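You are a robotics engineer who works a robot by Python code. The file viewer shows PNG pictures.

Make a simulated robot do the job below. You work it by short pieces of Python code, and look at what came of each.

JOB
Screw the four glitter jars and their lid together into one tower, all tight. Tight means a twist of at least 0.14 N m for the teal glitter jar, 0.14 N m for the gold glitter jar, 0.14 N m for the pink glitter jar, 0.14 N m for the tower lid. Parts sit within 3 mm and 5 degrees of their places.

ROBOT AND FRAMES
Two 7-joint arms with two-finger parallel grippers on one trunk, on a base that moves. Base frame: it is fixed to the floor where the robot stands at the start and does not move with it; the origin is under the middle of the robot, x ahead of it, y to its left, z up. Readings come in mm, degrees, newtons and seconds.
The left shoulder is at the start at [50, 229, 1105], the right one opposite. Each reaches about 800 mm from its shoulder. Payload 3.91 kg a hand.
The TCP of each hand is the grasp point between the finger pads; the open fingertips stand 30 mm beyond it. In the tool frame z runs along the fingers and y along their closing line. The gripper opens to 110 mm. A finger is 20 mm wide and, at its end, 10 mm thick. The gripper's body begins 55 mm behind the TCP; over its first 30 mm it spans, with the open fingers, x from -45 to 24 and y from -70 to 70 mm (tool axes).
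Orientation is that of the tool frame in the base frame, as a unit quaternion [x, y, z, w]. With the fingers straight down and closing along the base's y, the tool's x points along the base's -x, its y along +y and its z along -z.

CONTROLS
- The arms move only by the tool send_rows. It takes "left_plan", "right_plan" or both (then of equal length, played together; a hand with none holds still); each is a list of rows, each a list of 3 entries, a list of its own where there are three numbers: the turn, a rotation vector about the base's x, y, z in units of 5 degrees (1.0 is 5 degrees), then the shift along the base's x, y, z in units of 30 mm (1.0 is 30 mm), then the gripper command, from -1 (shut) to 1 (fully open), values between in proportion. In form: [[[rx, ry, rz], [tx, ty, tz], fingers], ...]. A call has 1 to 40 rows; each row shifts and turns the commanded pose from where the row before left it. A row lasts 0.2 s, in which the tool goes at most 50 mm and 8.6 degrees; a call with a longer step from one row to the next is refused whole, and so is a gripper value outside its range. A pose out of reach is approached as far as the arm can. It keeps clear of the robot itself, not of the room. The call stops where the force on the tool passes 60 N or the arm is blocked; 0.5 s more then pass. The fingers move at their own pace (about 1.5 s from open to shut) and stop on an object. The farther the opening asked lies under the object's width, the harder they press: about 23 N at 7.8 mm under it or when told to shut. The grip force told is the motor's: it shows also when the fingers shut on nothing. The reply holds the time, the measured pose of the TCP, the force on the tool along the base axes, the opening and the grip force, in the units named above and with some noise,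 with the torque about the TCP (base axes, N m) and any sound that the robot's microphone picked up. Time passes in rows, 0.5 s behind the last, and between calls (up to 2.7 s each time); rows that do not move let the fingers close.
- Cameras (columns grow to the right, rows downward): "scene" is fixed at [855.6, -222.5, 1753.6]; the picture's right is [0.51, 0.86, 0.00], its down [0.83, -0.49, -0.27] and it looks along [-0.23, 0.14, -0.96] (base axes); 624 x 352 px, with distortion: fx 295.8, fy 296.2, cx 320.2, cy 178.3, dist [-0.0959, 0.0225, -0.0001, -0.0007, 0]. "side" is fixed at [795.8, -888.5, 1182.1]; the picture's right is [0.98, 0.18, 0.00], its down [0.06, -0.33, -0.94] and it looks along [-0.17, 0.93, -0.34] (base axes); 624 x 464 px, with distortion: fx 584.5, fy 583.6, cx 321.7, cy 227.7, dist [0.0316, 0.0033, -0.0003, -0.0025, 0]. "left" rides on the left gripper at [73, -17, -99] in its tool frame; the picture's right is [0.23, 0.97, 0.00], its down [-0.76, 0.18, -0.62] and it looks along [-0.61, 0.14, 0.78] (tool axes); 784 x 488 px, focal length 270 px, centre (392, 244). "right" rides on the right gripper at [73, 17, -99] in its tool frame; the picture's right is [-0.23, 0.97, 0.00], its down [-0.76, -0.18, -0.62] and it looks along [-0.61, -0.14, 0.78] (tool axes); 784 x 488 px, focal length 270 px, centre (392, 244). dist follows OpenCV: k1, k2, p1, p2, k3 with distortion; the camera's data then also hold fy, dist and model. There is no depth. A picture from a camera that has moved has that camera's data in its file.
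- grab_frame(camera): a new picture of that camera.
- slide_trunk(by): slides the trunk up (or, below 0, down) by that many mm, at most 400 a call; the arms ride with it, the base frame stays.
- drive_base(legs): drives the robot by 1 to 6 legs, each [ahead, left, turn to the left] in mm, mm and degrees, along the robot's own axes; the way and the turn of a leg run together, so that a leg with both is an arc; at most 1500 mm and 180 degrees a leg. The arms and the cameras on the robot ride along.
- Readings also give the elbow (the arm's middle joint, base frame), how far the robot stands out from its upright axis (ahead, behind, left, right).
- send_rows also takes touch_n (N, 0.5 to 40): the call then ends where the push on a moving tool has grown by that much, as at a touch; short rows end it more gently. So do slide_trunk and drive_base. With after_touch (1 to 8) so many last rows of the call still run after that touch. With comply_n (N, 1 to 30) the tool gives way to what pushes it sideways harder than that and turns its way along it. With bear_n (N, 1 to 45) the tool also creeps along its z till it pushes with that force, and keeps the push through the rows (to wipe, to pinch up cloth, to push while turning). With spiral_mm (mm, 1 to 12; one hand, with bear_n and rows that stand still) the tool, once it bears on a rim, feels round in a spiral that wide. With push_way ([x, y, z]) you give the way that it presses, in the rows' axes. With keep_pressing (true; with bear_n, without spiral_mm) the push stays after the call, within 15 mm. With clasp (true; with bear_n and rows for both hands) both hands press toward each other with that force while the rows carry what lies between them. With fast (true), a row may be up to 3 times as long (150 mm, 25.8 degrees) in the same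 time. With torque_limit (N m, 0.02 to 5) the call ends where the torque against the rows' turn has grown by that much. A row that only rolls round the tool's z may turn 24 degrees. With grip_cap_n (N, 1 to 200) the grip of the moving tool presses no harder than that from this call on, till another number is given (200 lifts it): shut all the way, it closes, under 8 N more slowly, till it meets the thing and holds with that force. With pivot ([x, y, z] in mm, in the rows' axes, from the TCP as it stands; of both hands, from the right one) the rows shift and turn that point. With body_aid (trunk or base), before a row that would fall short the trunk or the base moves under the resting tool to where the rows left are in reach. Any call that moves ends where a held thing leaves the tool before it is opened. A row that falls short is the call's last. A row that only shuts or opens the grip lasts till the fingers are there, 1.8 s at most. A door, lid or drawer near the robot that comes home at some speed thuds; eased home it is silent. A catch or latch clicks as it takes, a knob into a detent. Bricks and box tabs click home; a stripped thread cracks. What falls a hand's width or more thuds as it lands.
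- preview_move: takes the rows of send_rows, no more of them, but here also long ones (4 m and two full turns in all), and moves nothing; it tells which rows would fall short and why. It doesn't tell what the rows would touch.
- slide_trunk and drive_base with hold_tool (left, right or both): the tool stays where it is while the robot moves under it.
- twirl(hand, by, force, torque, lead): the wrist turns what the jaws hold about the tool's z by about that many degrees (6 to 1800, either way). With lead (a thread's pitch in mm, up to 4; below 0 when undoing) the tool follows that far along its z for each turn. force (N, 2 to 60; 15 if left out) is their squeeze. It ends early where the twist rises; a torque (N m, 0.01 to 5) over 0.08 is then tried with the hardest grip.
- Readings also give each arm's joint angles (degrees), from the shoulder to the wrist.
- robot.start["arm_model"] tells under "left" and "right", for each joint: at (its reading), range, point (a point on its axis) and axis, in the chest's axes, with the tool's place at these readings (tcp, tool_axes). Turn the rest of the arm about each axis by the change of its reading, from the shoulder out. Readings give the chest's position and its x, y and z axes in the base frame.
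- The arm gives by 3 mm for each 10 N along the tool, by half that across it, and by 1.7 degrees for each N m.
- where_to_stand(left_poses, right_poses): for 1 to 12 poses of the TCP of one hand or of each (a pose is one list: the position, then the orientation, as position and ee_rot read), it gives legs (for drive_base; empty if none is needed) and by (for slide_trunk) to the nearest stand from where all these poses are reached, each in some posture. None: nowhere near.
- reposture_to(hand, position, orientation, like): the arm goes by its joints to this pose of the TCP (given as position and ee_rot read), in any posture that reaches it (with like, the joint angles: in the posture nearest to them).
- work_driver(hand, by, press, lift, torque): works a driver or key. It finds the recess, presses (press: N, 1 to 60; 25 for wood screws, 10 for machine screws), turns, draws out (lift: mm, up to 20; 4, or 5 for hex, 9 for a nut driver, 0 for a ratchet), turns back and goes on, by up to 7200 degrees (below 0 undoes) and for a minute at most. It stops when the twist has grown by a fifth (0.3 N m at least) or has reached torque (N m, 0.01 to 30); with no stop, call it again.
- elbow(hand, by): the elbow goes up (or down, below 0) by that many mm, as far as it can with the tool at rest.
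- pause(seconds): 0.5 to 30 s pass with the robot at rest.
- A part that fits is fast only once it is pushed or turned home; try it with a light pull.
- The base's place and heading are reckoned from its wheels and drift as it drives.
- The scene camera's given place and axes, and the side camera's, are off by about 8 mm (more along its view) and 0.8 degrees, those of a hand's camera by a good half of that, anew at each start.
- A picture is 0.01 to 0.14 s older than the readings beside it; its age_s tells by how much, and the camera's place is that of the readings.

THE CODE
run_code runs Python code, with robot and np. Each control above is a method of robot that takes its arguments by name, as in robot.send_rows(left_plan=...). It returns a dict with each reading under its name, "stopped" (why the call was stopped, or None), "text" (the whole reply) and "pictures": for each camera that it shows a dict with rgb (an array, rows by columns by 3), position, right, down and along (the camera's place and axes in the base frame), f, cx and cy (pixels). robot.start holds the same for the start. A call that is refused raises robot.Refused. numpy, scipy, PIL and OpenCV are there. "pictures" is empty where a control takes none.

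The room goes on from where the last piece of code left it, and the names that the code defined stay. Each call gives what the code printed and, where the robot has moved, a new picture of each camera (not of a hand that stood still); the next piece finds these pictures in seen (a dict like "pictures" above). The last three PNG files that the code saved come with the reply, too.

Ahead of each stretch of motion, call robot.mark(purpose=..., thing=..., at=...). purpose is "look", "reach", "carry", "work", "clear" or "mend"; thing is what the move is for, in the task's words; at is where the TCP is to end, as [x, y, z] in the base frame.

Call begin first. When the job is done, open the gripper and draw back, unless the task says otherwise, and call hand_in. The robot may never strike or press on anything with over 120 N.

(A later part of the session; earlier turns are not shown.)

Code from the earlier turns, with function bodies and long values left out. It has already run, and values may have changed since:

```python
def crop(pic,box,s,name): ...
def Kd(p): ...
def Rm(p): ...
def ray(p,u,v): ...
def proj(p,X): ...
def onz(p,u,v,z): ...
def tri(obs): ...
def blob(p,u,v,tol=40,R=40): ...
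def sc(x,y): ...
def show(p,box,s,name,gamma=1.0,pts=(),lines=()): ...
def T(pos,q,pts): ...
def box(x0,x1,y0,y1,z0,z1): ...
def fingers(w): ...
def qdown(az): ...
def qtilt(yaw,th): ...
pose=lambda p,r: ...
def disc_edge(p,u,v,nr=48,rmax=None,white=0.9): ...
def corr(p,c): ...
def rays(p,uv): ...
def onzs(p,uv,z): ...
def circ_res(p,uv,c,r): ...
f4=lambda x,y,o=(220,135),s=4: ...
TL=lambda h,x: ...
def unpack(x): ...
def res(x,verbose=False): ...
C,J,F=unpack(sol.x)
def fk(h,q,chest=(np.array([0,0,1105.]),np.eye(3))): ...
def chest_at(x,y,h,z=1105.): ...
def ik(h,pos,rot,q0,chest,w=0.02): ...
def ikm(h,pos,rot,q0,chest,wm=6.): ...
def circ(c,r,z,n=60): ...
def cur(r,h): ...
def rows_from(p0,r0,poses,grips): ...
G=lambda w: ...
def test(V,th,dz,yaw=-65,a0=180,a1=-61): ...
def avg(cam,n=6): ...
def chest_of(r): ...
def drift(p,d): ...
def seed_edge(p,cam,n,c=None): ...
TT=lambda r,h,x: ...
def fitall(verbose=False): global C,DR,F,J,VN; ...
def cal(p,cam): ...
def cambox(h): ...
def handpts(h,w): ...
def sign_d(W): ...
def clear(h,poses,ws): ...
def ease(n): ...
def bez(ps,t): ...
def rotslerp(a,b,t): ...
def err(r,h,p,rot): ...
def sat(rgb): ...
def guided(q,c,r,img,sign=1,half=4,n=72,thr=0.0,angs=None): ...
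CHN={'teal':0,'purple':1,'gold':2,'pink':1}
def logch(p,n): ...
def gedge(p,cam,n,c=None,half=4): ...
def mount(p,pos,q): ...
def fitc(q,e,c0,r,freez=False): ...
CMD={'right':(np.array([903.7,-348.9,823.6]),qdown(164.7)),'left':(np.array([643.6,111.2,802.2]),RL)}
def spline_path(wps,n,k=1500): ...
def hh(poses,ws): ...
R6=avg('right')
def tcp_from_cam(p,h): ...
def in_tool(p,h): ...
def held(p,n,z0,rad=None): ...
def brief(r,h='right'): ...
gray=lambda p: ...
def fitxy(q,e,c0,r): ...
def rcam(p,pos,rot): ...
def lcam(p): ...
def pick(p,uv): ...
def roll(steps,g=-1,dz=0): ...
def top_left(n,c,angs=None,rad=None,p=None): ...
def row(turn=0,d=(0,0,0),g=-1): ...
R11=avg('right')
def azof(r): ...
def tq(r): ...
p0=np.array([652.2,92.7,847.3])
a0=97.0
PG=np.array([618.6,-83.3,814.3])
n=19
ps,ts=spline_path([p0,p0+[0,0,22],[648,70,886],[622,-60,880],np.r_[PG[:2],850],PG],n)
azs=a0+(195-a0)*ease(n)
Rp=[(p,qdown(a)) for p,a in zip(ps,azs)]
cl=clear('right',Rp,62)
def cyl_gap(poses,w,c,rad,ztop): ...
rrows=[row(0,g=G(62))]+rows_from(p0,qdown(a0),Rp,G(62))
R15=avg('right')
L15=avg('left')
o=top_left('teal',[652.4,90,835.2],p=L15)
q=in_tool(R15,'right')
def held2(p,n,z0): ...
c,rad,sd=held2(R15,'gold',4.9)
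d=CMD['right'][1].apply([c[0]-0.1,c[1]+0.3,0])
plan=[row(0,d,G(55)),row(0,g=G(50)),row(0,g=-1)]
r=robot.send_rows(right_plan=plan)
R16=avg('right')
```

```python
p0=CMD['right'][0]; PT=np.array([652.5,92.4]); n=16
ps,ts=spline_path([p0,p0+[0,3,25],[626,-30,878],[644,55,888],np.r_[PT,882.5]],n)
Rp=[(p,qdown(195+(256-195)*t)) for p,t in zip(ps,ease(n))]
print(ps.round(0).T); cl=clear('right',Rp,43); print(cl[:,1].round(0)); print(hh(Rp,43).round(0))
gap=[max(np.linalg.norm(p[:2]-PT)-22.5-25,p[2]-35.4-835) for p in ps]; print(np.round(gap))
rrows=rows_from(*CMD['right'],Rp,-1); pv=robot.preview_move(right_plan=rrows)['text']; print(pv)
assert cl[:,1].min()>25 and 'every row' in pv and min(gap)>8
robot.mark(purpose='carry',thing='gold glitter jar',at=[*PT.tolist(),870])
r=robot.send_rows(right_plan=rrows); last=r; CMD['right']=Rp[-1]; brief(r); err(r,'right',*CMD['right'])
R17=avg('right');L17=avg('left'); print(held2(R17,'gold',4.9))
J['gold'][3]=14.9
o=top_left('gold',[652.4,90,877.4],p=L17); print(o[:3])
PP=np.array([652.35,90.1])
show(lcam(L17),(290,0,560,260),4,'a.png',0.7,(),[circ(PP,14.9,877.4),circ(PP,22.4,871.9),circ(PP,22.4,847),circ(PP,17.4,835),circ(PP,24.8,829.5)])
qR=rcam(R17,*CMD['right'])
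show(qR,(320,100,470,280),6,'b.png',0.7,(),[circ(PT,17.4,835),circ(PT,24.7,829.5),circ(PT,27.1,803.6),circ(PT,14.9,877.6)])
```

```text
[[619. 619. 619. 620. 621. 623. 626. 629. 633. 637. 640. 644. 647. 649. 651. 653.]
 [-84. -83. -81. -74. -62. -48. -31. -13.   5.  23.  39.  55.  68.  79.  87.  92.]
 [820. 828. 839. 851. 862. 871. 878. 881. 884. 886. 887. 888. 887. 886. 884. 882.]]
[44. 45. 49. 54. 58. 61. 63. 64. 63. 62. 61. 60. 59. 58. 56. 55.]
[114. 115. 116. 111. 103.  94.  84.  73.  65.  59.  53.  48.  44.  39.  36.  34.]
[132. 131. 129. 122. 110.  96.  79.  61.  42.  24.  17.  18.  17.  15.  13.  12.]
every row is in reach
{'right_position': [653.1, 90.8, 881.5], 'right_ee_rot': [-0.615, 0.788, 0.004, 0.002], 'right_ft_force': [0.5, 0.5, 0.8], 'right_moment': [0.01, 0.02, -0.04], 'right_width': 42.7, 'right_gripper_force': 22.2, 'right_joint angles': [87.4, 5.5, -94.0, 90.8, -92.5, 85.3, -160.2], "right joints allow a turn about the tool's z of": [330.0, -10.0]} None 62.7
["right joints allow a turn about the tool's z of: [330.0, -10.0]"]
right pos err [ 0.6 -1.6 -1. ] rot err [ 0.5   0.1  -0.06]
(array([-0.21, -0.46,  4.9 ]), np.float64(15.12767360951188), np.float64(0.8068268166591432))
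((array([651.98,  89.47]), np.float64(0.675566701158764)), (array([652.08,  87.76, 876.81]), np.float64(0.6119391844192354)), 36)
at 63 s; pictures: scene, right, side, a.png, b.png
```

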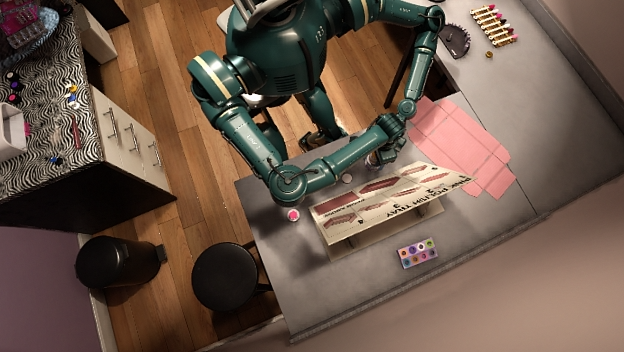

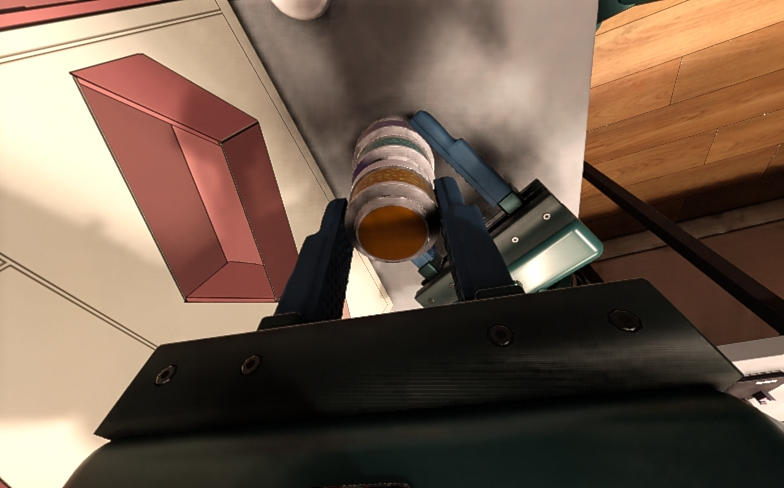

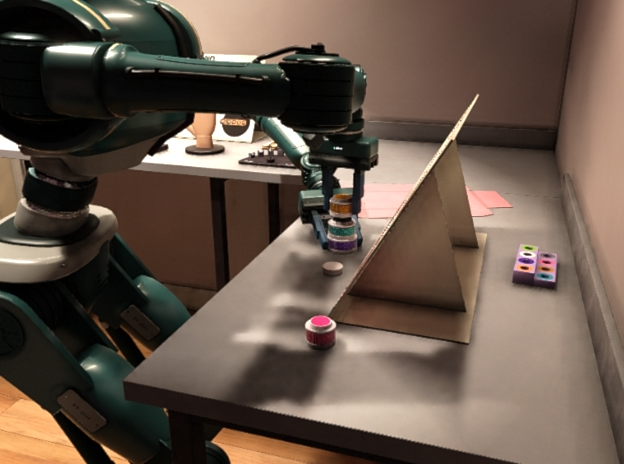

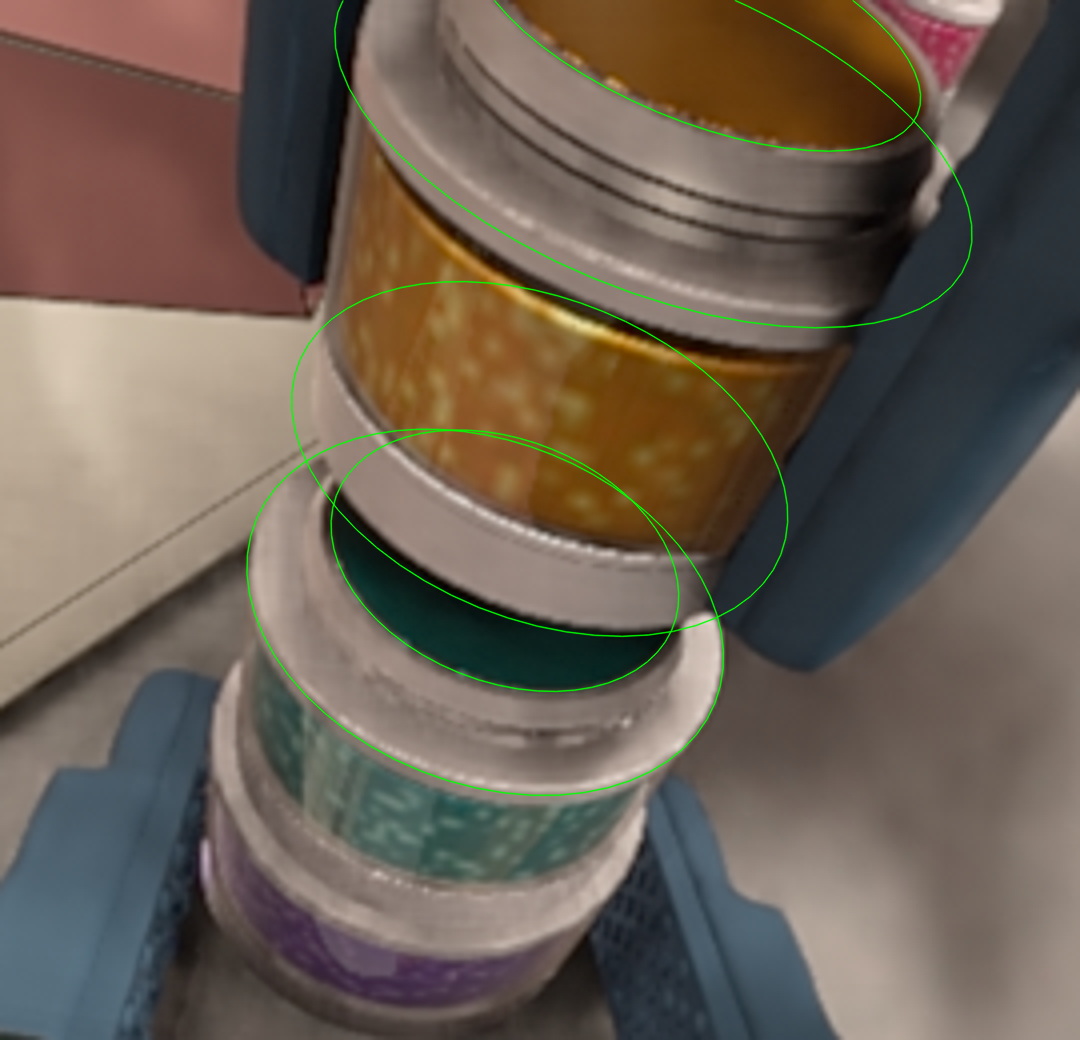

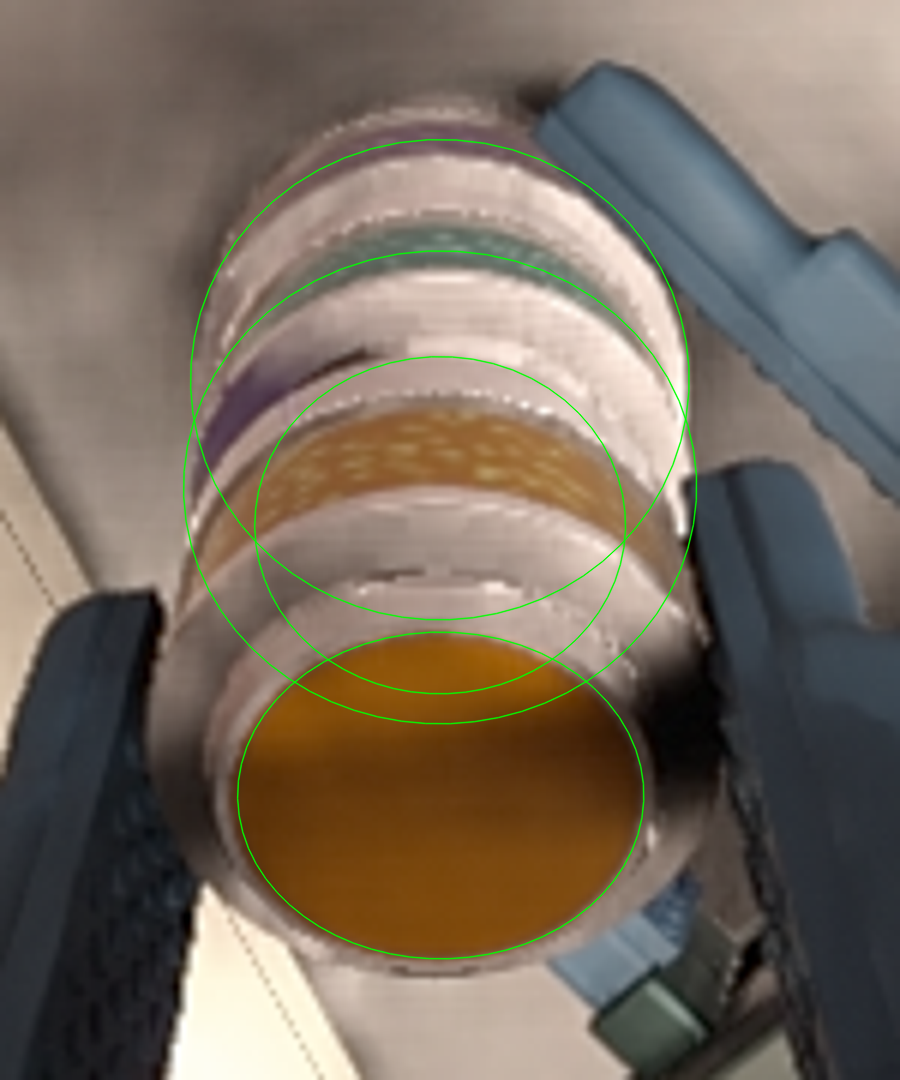

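```python
def below(p,pos,rot,az,z,rad,half=5):
    q=rcam(p,pos,rot); c=np.r_[pos[:2],z]
    for h_ in(half,2.5):
        e=guided(q,c,rad,gray(p),-1,h_,thr=5,angs=np.arange(az-62,az+72,3)); x,sd=fitxy(q,e,c,rad); c[:2]=x
    return x-pos[:2],sd,len(e)
print('ref (teal held, concentric)',below(R11,np.array([0,0,850.1]),qdown(257.5),257.5,803.6,27.1))
a=below(R17,*CMD['right'],256,829.5,24.6); b=below(R17,*CMD['right'],256,803.6,27.1); print(a,b)
```

```text
ref (teal held, concentric) (array([ 0.26, -0.5 ]), np.float64(0.4644188620308991), 44)
(array([0.7 , 1.36]), np.float64(0.2922917983903573), 37) (array([0.81, 1.43]), np.float64(0.3716052464561702), 45)
at 63 s; pictures: none, as the robot has not moved
```

```python
p0=CMD['right'][0]; PT=p0[:2]+[0.3,1.3]
Rp=[(np.r_[p0[:2]+(PT-p0[:2])*t,z],qdown(256)) for z,t in zip((879.5,876,873.2),(.5,.9,1))]+[(np.r_[PT,z],qdown(256)) for z in np.arange(872.2,863,-0.9)]
r=robot.send_rows(right_plan=rows_from(*CMD['right'],Rp,-1),touch_n=3); last=r; tq(r)
L18=avg('left');R18=avg('right')
print(top_left('gold',[652.4,90,864.5],p=L18)[:3]); print(held2(R18,'gold',4.9)); print(below(R18,np.r_[PT,869.5],qdown(256),256,829.5,24.6))
show(lcam(L18),(290,0,560,260),4,'a.png',0.7,(),[circ(PP,14.9,864.5),circ(PP,24.8,829.5)])
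```

```text
az -104.2 j7 -160.4 R [-0.01, 0.04, -0.02] [0.2, -0.6, 0.0] L [-0.03, -0.04, 0.03] [0.4, 1.4, 0.2] [653.3, 93.1, 869.6] 42.7 ["stopped in row 9 (right hand): the force on the tool changed by as much as was asked; the commanded pose now lies on the row's line, as far along as the tool got"]
((array([652.75,  89.12]), np.float64(0.5417331052454486)), (array([652.63,  89.71, 864.8 ]), np.float64(0.5027789730127046)), 72)
(array([-0.27, -0.5 ,  4.9 ]), np.float64(15.163615034042179), np.float64(0.908867196965065))
(array([ 0.26, -0.82]), np.float64(0.298517592458104), 40)
at 65 s; pictures: scene, right, side, a.png
```

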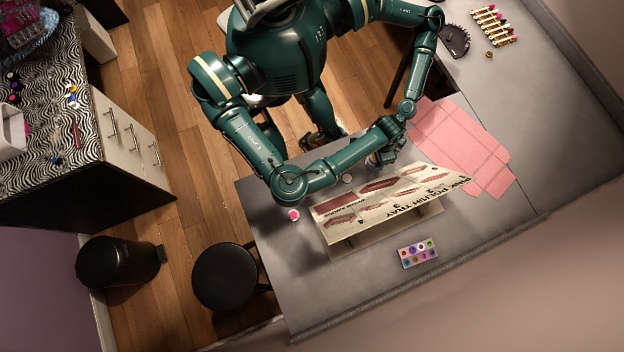

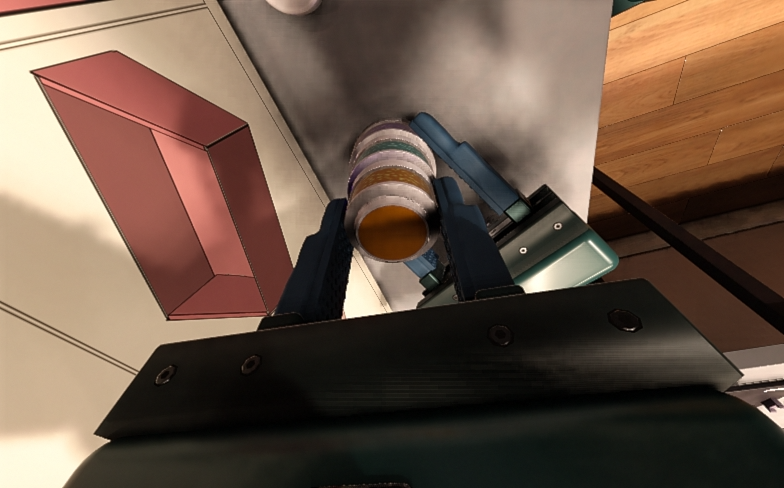

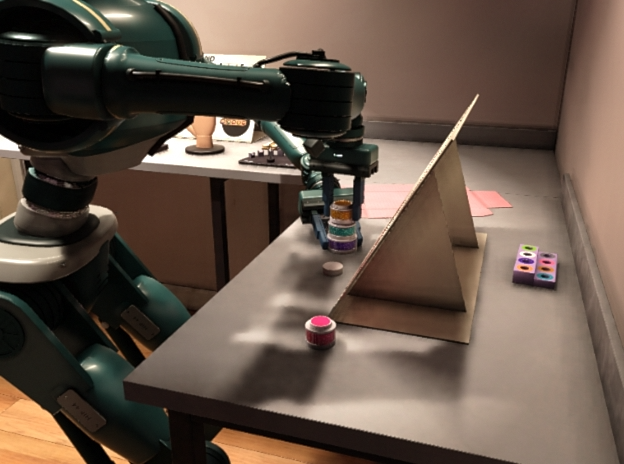

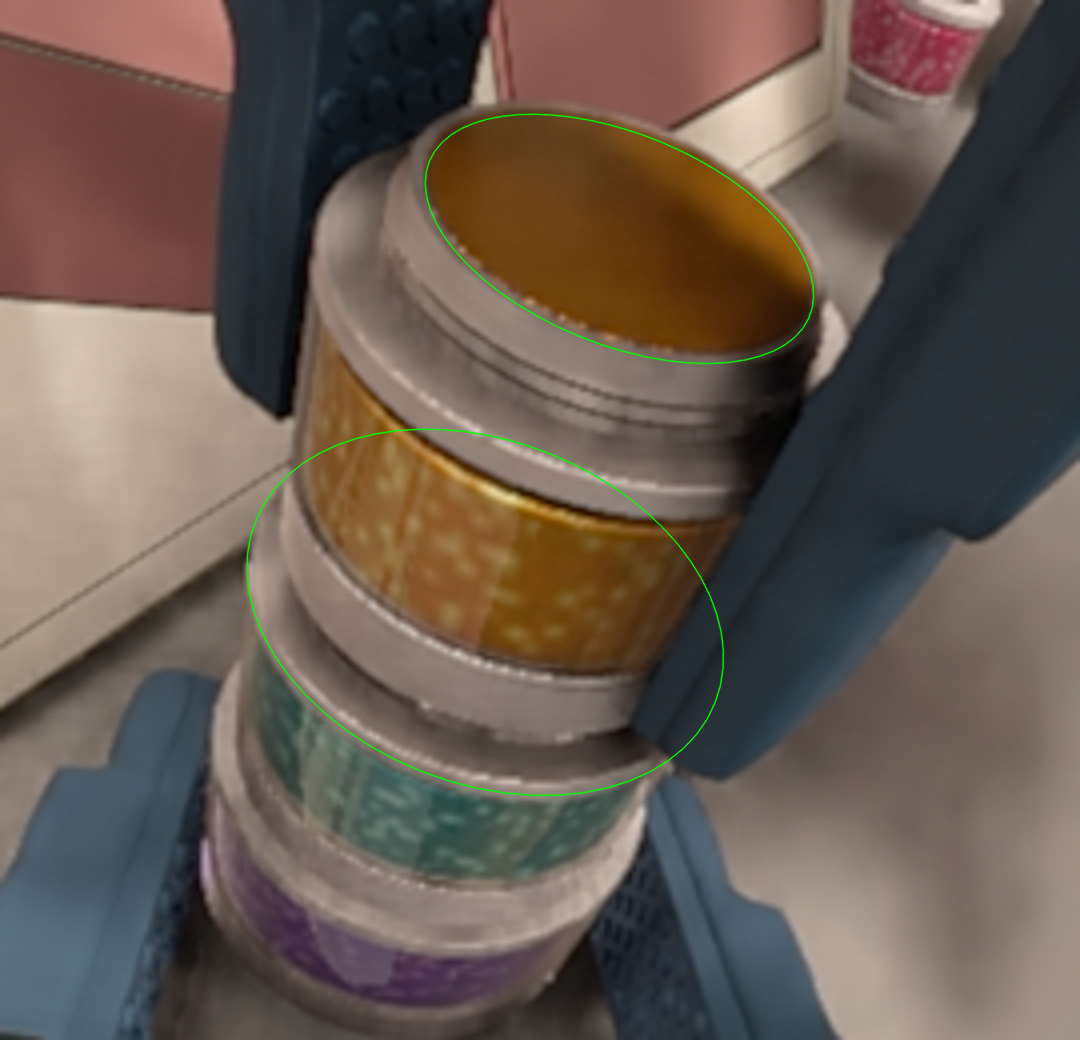

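```python
robot.mark(purpose='work',thing='gold glitter jar',at=[653.0,93.0,866])
st1=[0,4,7,9,11]+[14]*19+[12,8,4]; print(sum(st1))
r=robot.send_rows(right_plan=roll(st1),bear_n=4,torque_limit=0.12); last=r; tq(r); print(r['right_elbow'],r['right_joint angles'])
L19=avg('left'); print(top_left('gold',[652.4,90,862.3],p=L19)[:3])
show(lcam(L19),(290,0,560,260),4,'a.png',0.7)
```

```text
321
az -64.9 j7 159.0 R [-0.04, -0.01, 0.02] [-0.7, -0.8, 4.3] L [0.04, -0.01, 0.04] [1.1, 0.0, 0.5] [652.1, 94.2, 867.1] 42.7 []
[657.7, -208.4, 1040.5] [76.5, 4.7, -84.4, 89.7, -103.3, 94.1, 159.0]
((array([652.59,  89.69]), np.float64(0.6232273154589342)), (array([652.39,  90.56, 862.8 ]), np.float64(0.5780283313016812)), 72)
at 71 s; pictures: scene, right, side, a.png
```

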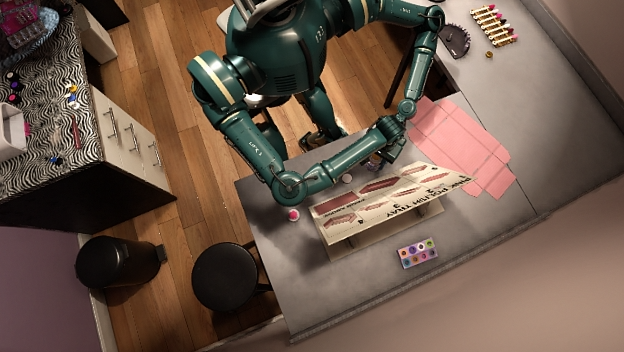

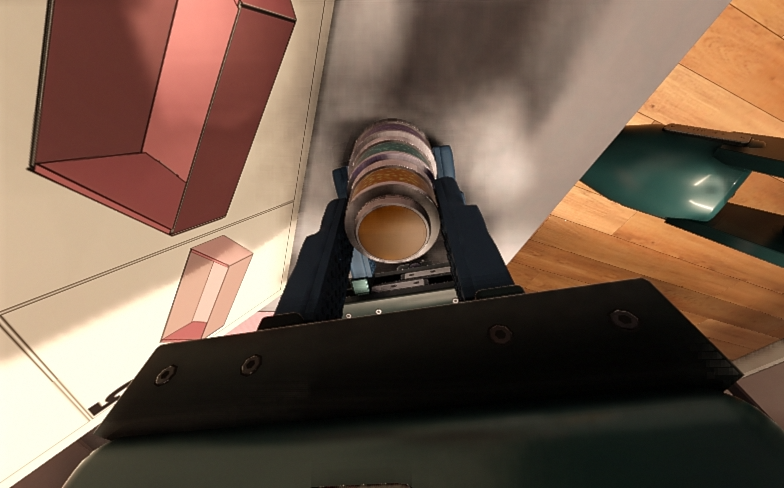

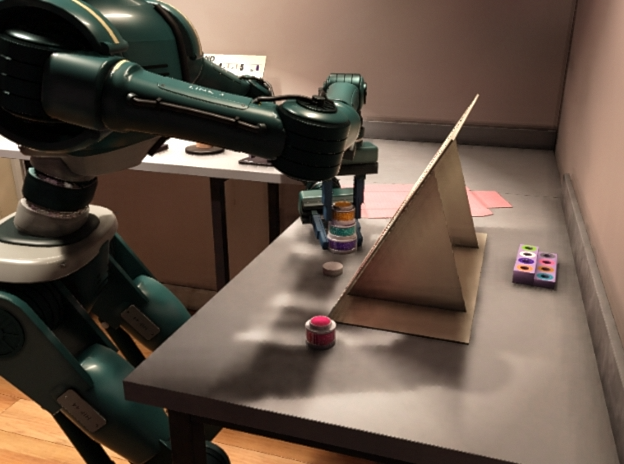

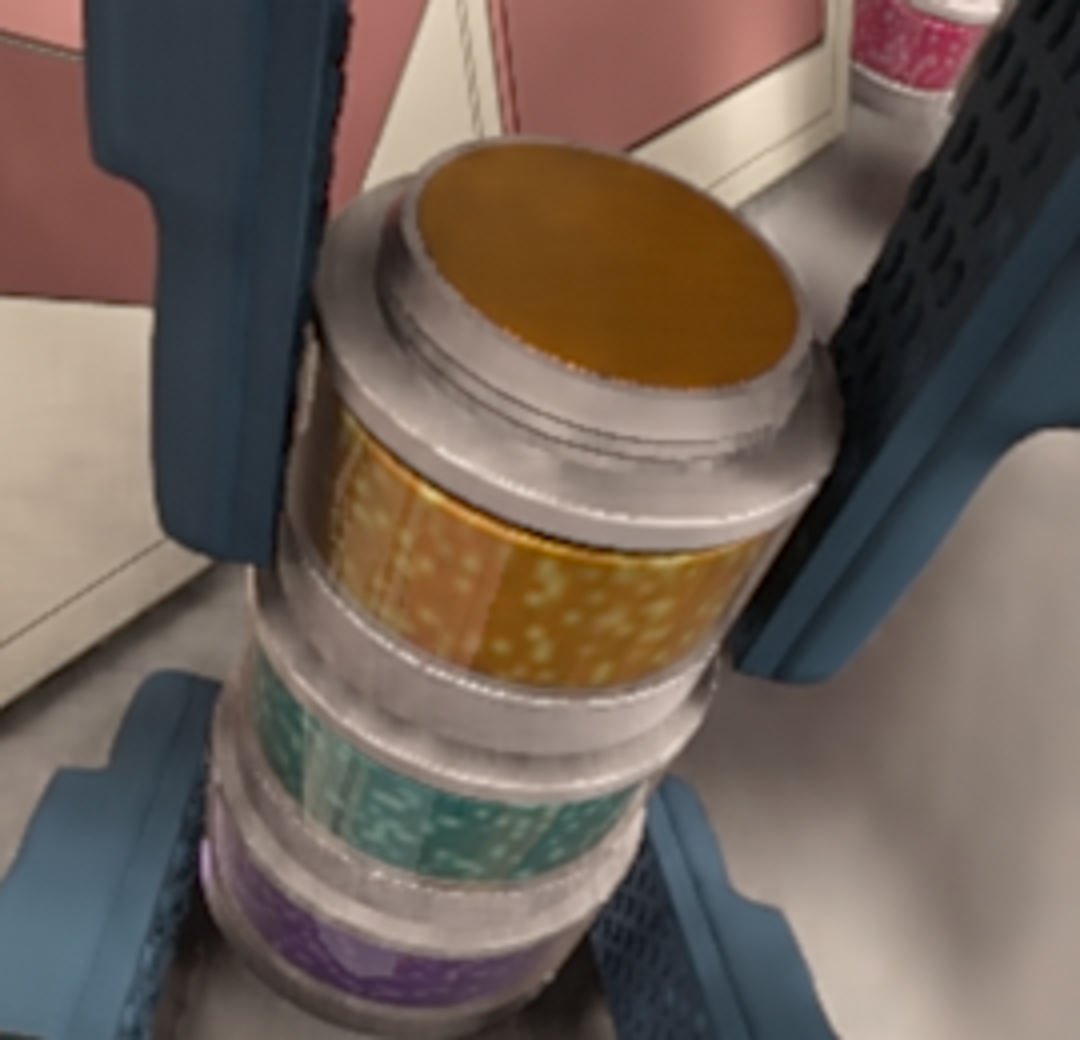

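```python
g=G(52)
plan=[row(0,g=g),row(8,(0,0,1.3),g),row(18,g=g)]+[row(23,g=g)]*10+[row(16,g=g),row(7,g=g),row(0,g=-1)]
r=robot.send_rows(right_plan=plan); last=r; tq(r)
assert r['stopped'] is None and 41<r['right_width']<44
st2=[5,10]+[14]*10+[11,8]+[5]*20; print(sum(st2))
r=robot.send_rows(right_plan=roll(st2),bear_n=3,torque_limit=0.12); last=r; tq(r)
L20=avg('left'); print(top_left('gold',[652.4,90,861],p=L20)[:3])
```

```text
az -145.7 j7 -118.4 R [-0.02, 0.01, -0.02] [0.3, -0.1, 0.0] L [-0.01, -0.01, -0.01] [-0.6, 0.6, 0.2] [653.5, 93.4, 867.7] 43.2 []
274
az 11.5 j7 83.1 R [0.0, -0.02, -0.15] [0.2, 0.1, 1.1] L [0.05, -0.01, 0.11] [0.7, 0.6, -0.5] [652.6, 94.0, 866.6] 43.2 ['stopped in row 21 (right hand): the torque grew by the amount asked; the commanded pose is now the measured one']
((array([651.5 ,  91.68]), np.float64(0.9365185140631135)), (array([647.26, 157.78, 894.77]), np.float64(0.2280652772463352)), 9)
at 80 s; pictures: scene, right, side
```

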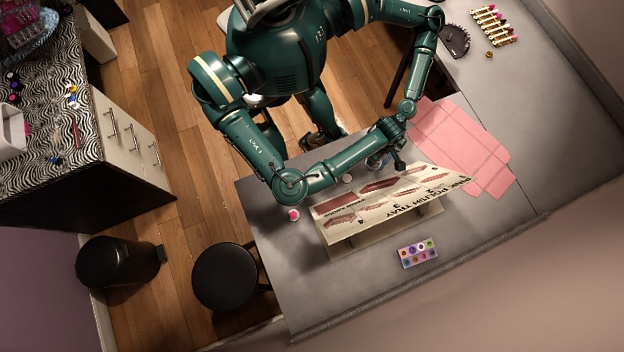

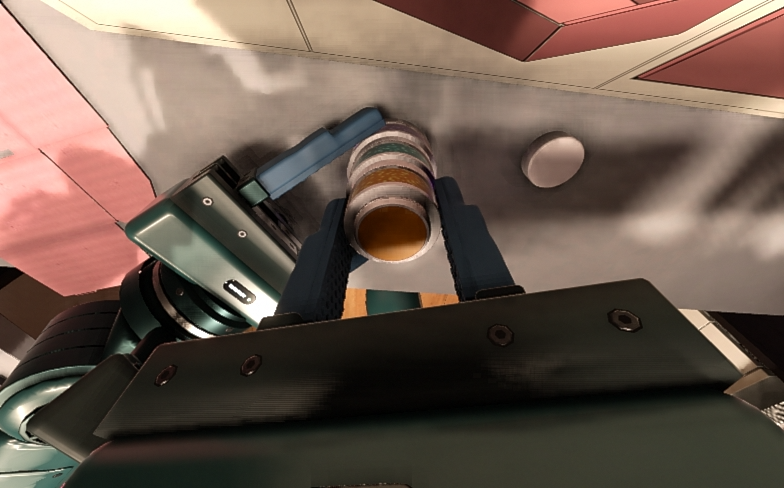

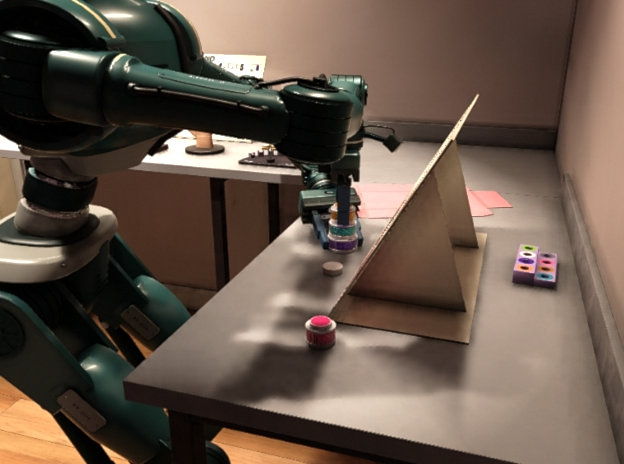

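```python
r=robot.send_rows(right_plan=roll([1.6,1.6,1.3,1.1])); last=r; tq(r)
```

```text
az 6.8 j7 87.7 R [0.02, -0.01, 0.15] [0.2, -0.3, -0.1] L [-0.02, 0.02, -0.21] [-0.3, 0.8, 0.1] [652.3, 94.3, 866.6] 43.0 []
at 81 s; pictures: scene, right, side
```

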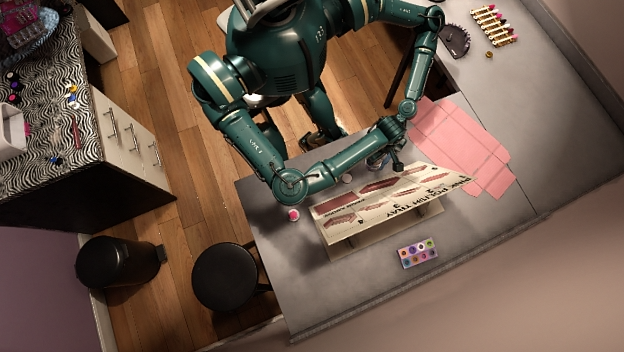

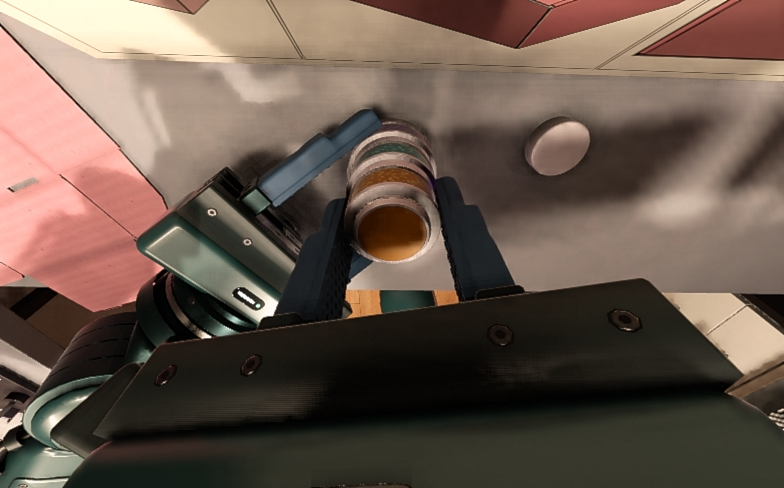

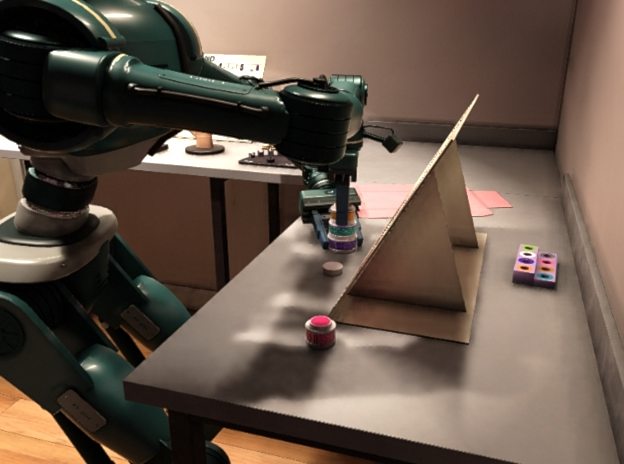

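```python
r=robot.send_rows(right_plan=roll([1.5,1.3])); last=r; tq(r)
p0=np.array([652.5,94.0,866.6]); a0=azof(r)
PG=np.array([674.8,-229.6,814.2]); n=26
ps,ts=spline_path([p0,p0+[0,0,24],[645,70,910],[625,-60,905],[645,-190,880],np.r_[PG[:2],848],PG],n)
azs=a0+(170-a0)*ease(n)
Rp=[(p,qdown(a)) for p,a in zip(ps,azs)]
print(ps.round(0).T, np.diff(azs).max()); cl=clear('right',Rp,58); print(cl[:,1].round(0)); print(hh(Rp,58).round(0))
print('tower',cyl_gap(Rp,58,p0[:2],22.5,861).round(1)); print('pink',cyl_gap(Rp,58,PG[:2],20,809.3).round(1))
rrows=[row(0,g=G(58))]+rows_from(p0,qdown(a0),Rp,G(58)); print(robot.preview_move(right_plan=rrows)['text'])
```

```text
az 3.8 j7 90.8 R [-0.02, 0.02, 0.23] [0.1, -0.5, -0.6] L [-0.03, 0.0, -0.19] [0.5, 1.0, 0.2] [652.2, 94.2, 866.5] 43.0 []
[[ 652.  652.  652.  650.  647.  643.  639.  635.  632.  629.  626.  625.  626.  628.  630.  634.  638.  643.  650.  658.  667.  674.  675.  675.
   675.  675.]
 [  94.   94.   93.   87.   75.   60.   43.   25.    5.  -15.  -37.  -58.  -80. -102. -123. -144. -164. -182. -198. -211. -222. -228. -230. -230.
  -230. -230.]
 [ 872.  880.  890.  901.  908.  910.  910.  909.  908.  907.  906.  905.  903.  900.  897.  893.  888.  883.  876.  869.  861.  850.  838.  827.
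   820.  814.]] 8.140638956673286
[61. 63. 66. 70. 73. 73. 72. 71. 70. 69. 68. 66. 62. 56. 50. 43. 37. 30. 21. 15. 15. 15. 13. 11. 10.  9.]
[ 17.  20.  25.  32.  41.  57.  68.  74.  85.  99. 116. 136. 157. 175. 189. 203. 216. 229. 240. 251. 259. 262. 258. 254. 251. 250.]
tower [  6.5   6.5   5.7   9.6  16.7  18.8  21.5  35.3  55.   77.4 100.9 125.2 143.7 160.7 176.6 192.4 207.9 222.7 236.1 247.4 256.5 262.2 262.5 261.9
 261.7 261.6]
pink [267.  267.5 268.1 264.6 255.8 242.8 228.2 212.9 197.3 181.5 165.6 149.8 134.  118.5 102.2  86.3  71.2  55.4  41.8  31.   22.4  13.6   9.    9.
   9.    9. ]
every row is in reach
at 82 s; pictures: scene, right, side
```

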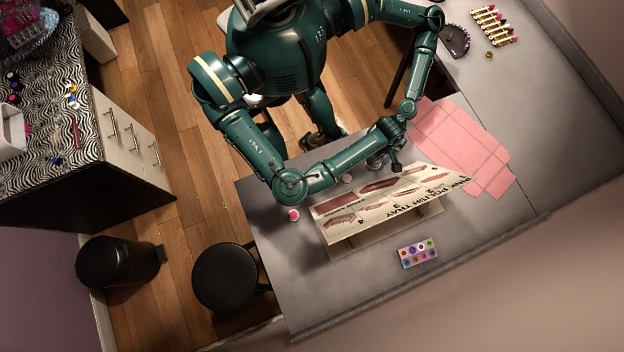

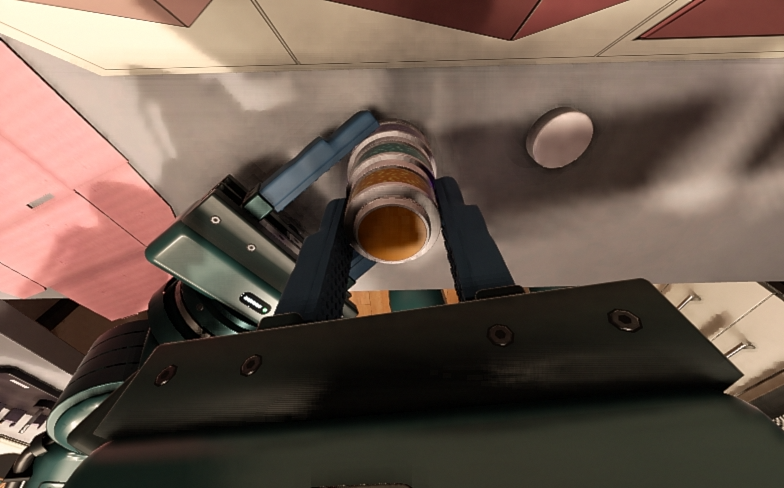

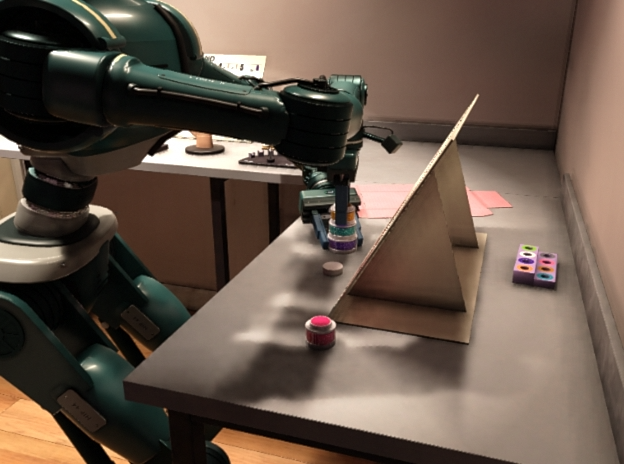

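```python
for a in range(90,240,10):
    print(a,clear('right',[(PG+[0,0,dz],qdown(a)) for dz in(0,15,35)],54)[:,1].round(0))
```

```text
90 [23. 23. 23.]
100 [14. 14. 18.]
110 [ 7. 11. 19.]
120 [ 9. 14. 19.]
130 [10. 15. 16.]
140 [11. 12. 17.]
150 [ 9. 12. 17.]
160 [ 6. 12. 16.]
170 [11. 12. 17.]
180 [10. 15. 17.]
190 [14. 16. 20.]
200 [17. 18. 24.]
210 [19. 23. 30.]
220 [21. 27. 34.]
230 [22. 26. 32.]
at 82 s; pictures: none, as the robot has not moved
```

```python
n=29
ps,ts=spline_path([p0,p0+[0,0,26],[645,70,912],[620,-60,905],[634,-195,882],np.r_[PG[:2],848],PG],n)
w_=np.r_[0.4,0.8,np.ones(n-5),0.7,0.4,0.15]; azs=a0+(215-a0)*np.cumsum(w_)/w_.sum()
Rp=[(p,qdown(a)) for p,a in zip(ps,azs)]
print(np.diff(azs).max()); cl=clear('right',Rp,54); print(cl[:,1].round(0)); print(hh(Rp,54).round(0))
g1=cyl_gap(Rp,54,p0[:2],22.5,861); g2=cyl_gap(Rp,54,PG[:2],20,809.3); print(g1.round(1),g2.round(1))
rrows=rows_from(p0,qdown(a0),Rp,G(54)); pv=robot.preview_move(right_plan=rrows)['text']; print(pv)
assert cl[:,1].min()>15 and 'every row' in pv and g1.min()>3.5 and g2.min()>6 and np.diff(azs).max()<8.55
robot.mark(purpose='clear',thing='gold glitter jar',at=p0.tolist())
r=robot.send_rows(right_plan=[row(0,g=G(54))]); tq(r)
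robot.mark(purpose='reach',thing='pink glitter jar',at=PG.tolist())
r=robot.send_rows(right_plan=rrows); last=r; CMD['right']=Rp[-1]; brief(r); err(r,'right',*CMD['right'])
R21=avg('right'); c,rad,sd=held2(R21,'pink',4.8); print(c,rad,sd)
L21=avg('left'); print(top_left('gold',[652.4,90,861],p=L21)[:3])
q=in_tool(R21,'right')
show(q,(310,130,480,290),6,'a.png',0.7,(),[circ(c,rad,c[2]),circ(c,19.8,c[2]+5.5),circ(c,19.8,c[2]+30.5)])
```

```text
7.985532001817006
[60. 62. 63. 65. 68. 70. 71. 72. 73. 74. 75. 74. 72. 70. 67. 65. 62. 59. 56. 53. 46. 37. 29. 24. 22. 22. 22. 22. 20.]
[ 16.  21.  26.  30.  37.  53.  64.  73.  81.  94. 107. 120. 131. 142. 154. 167. 181. 195. 209. 223. 236. 246. 255. 260. 261. 257. 253. 251. 250.]
[  4.5   4.5   4.3   6.8  15.1  20.   22.2  31.9  48.1  65.2  79.   93.5 107.9 123.  138.7 154.9 171.4 188.1 204.7 220.9 235.1 246.  255.  260.6
 263.2 263.8 264.4 265.  265.2] [268.9 269.1 270.1 270.1 265.6 257.2 246.3 234.5 222.2 209.4 196.3 182.8 168.2 152.9 132.7 113.3  95.2  78.7  64.4  52.3  41.3  32.5  25.4  17.3
   9.    7.    7.    7.    7. ]
every row is in reach
az 3.8 j7 90.8 R [-0.01, 0.0, 0.02] [-0.1, 0.1, -0.4] L [0.02, 0.0, -0.02] [0.9, -0.3, -1.2] [652.2, 94.1, 866.5] 53.8 []
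{'right_position': [676.1, -230.6, 811.2], 'right_ee_rot': [-0.301, 0.954, 0.003, 0.003], 'right_ft_force': [0.3, 0.0, 1.1], 'right_moment': [0.02, 0.03, 0.03], 'right_width': 53.8, 'right_gripper_force': 0.2, 'right_joint angles': [75.3, 64.3, -95.5, 120.5, -105.4, 76.7, -146.6], "right joints allow a turn about the tool's z of": [320.0, -20.0]} None 88.4
["right joints allow a turn about the tool's z of: [320.0, -20.0]"]
right pos err [ 1.3 -1.  -3. ] rot err [ 0.43 -0.22  0.02]
[-0.91  0.07  4.8 ] 12.672650146125251 0.35501967695308867
((array([652.42,  90.07]), np.float64(0.12032664531093214)), (array([652.39,  90.16, 861.05]), np.float64(0.11946209367996216)), 72)
at 88 s; pictures: scene, right, side, a.png
```

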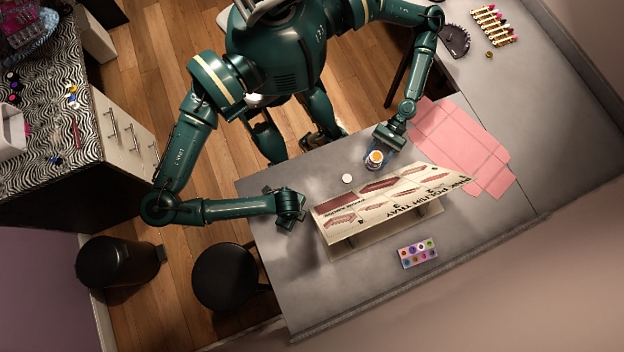

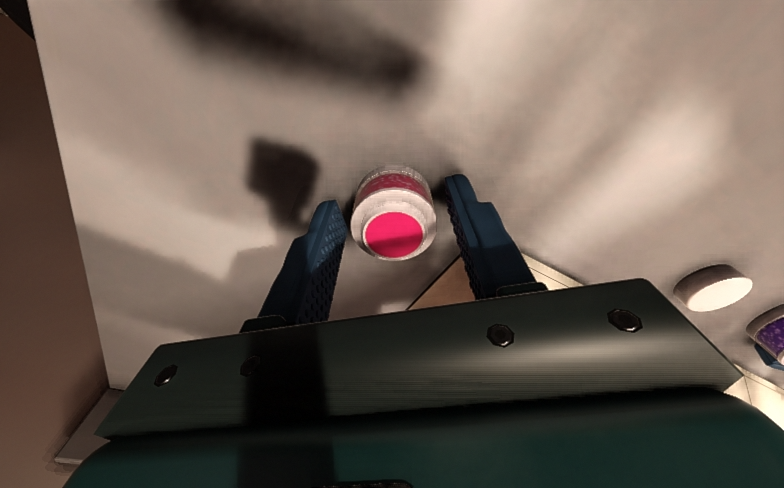

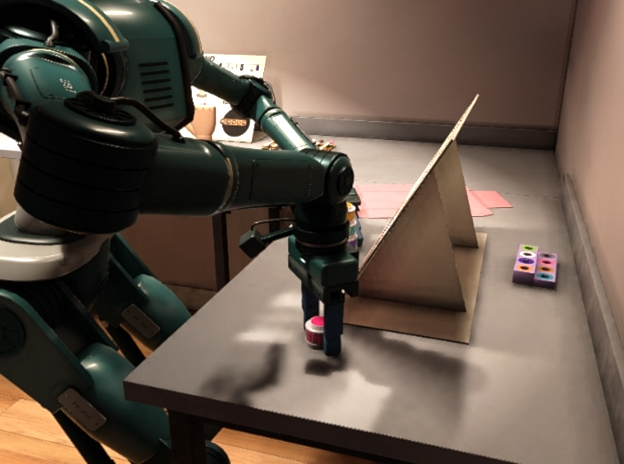

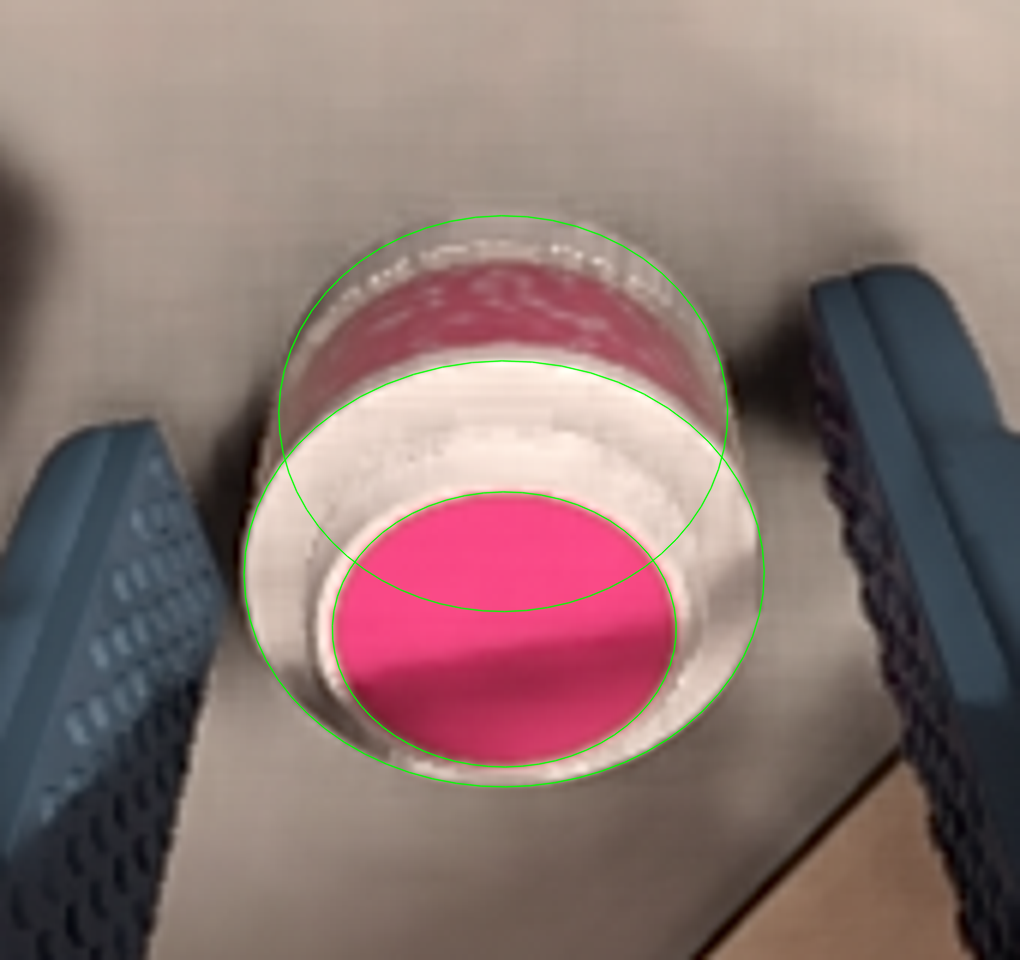

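```python
for p_ in(R16,R17,R18,R21):
    t,r_=tcp_from_cam(p_,'right'); print(t,np.degrees(r_.as_matrix()[:2,2]))
print(np.degrees(cur(last,'right')[1].as_matrix()[:2,2]))
for z in(2,2.7,3.5): print(held2(R21,'pink',z))
D21=avg('side')
show(cal(D21,'side'),(285,285,365,365),12,'a.png',0.5,(),[T([675.3,-230,812],qdown(215).as_quat(),b) for b in fingers(54)])
```

```text
[618.62 -83.15 813.46] [0.27 0.11]
[653.44  91.98 881.  ] [-0.21  0.44]
[653.67  93.47 869.3 ] [-0.21  0.45]
[ 677.05 -229.02  813.43] [0.29 0.54]
[0.22 0.43]
(array([1.15, 0.51, 2.  ]), np.float64(12.306006088503924), np.float64(0.3565622699977849))
(array([0.64, 0.4 , 2.7 ]), np.float64(12.394710181282058), np.float64(0.3619184598743533))
(array([0.04, 0.28, 3.5 ]), np.float64(12.50213597337385), np.float64(0.3585527487352371))
at 88 s; pictures: a.png
```

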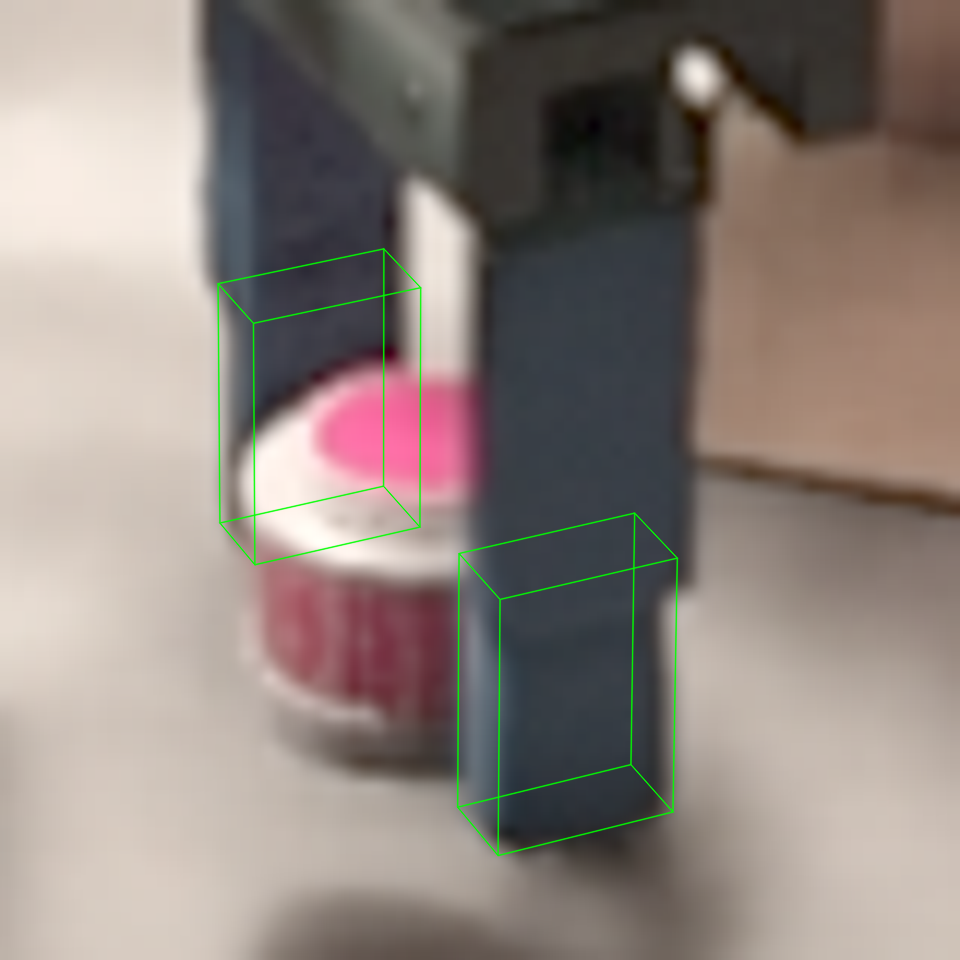

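```python
d=CMD['right'][1].apply([0.2,0.65,0])+[0,0,1.8]
plan=[[[-0.42/5,0.1/5,0],(d/30).tolist(),G(49)],row(0,g=G(45)),row(0,g=-1)]
r=robot.send_rows(right_plan=plan); last=r; CMD['right']=(np.array([676.0,-229.6,814.3]),CMD['right'][1]); brief(r); err(r,'right',*CMD['right'])
R22=avg('right'); print(held2(R22,'pink',4.9)); t,r_=tcp_from_cam(R22,'right'); print(t,np.degrees(r_.as_matrix()[:2,2]))
```

```text
{'right_position': [674.6, -229.0, 814.3], 'right_ee_rot': [-0.3, 0.954, 0.0, 0.003], 'right_ft_force': [-1.3, -0.3, 2.4], 'right_mean force': [-0.19, -0.19, 0.75], 'right_moment': [0.04, -0.01, -0.03], 'right_width': 38.1, 'right_gripper_force': 23.1, 'right_joint angles': [75.5, 64.2, -95.3, 120.8, -105.5, 77.3, -146.1], "right joints allow a turn about the tool's z of": [320.0, -20.0]} None 89.9
["right joints allow a turn about the tool's z of: [320.0, -20.0]"]
right pos err [-1.4  0.6  0. ] rot err [ 0.1  -0.33 -0.09]
(array([ 0.59, -0.43,  4.9 ]), np.float64(12.372839967189469), np.float64(0.22208460243977482))
[ 675.09 -230.07  814.38] [0.5  0.14]
at 90 s; pictures: scene, right, side
```

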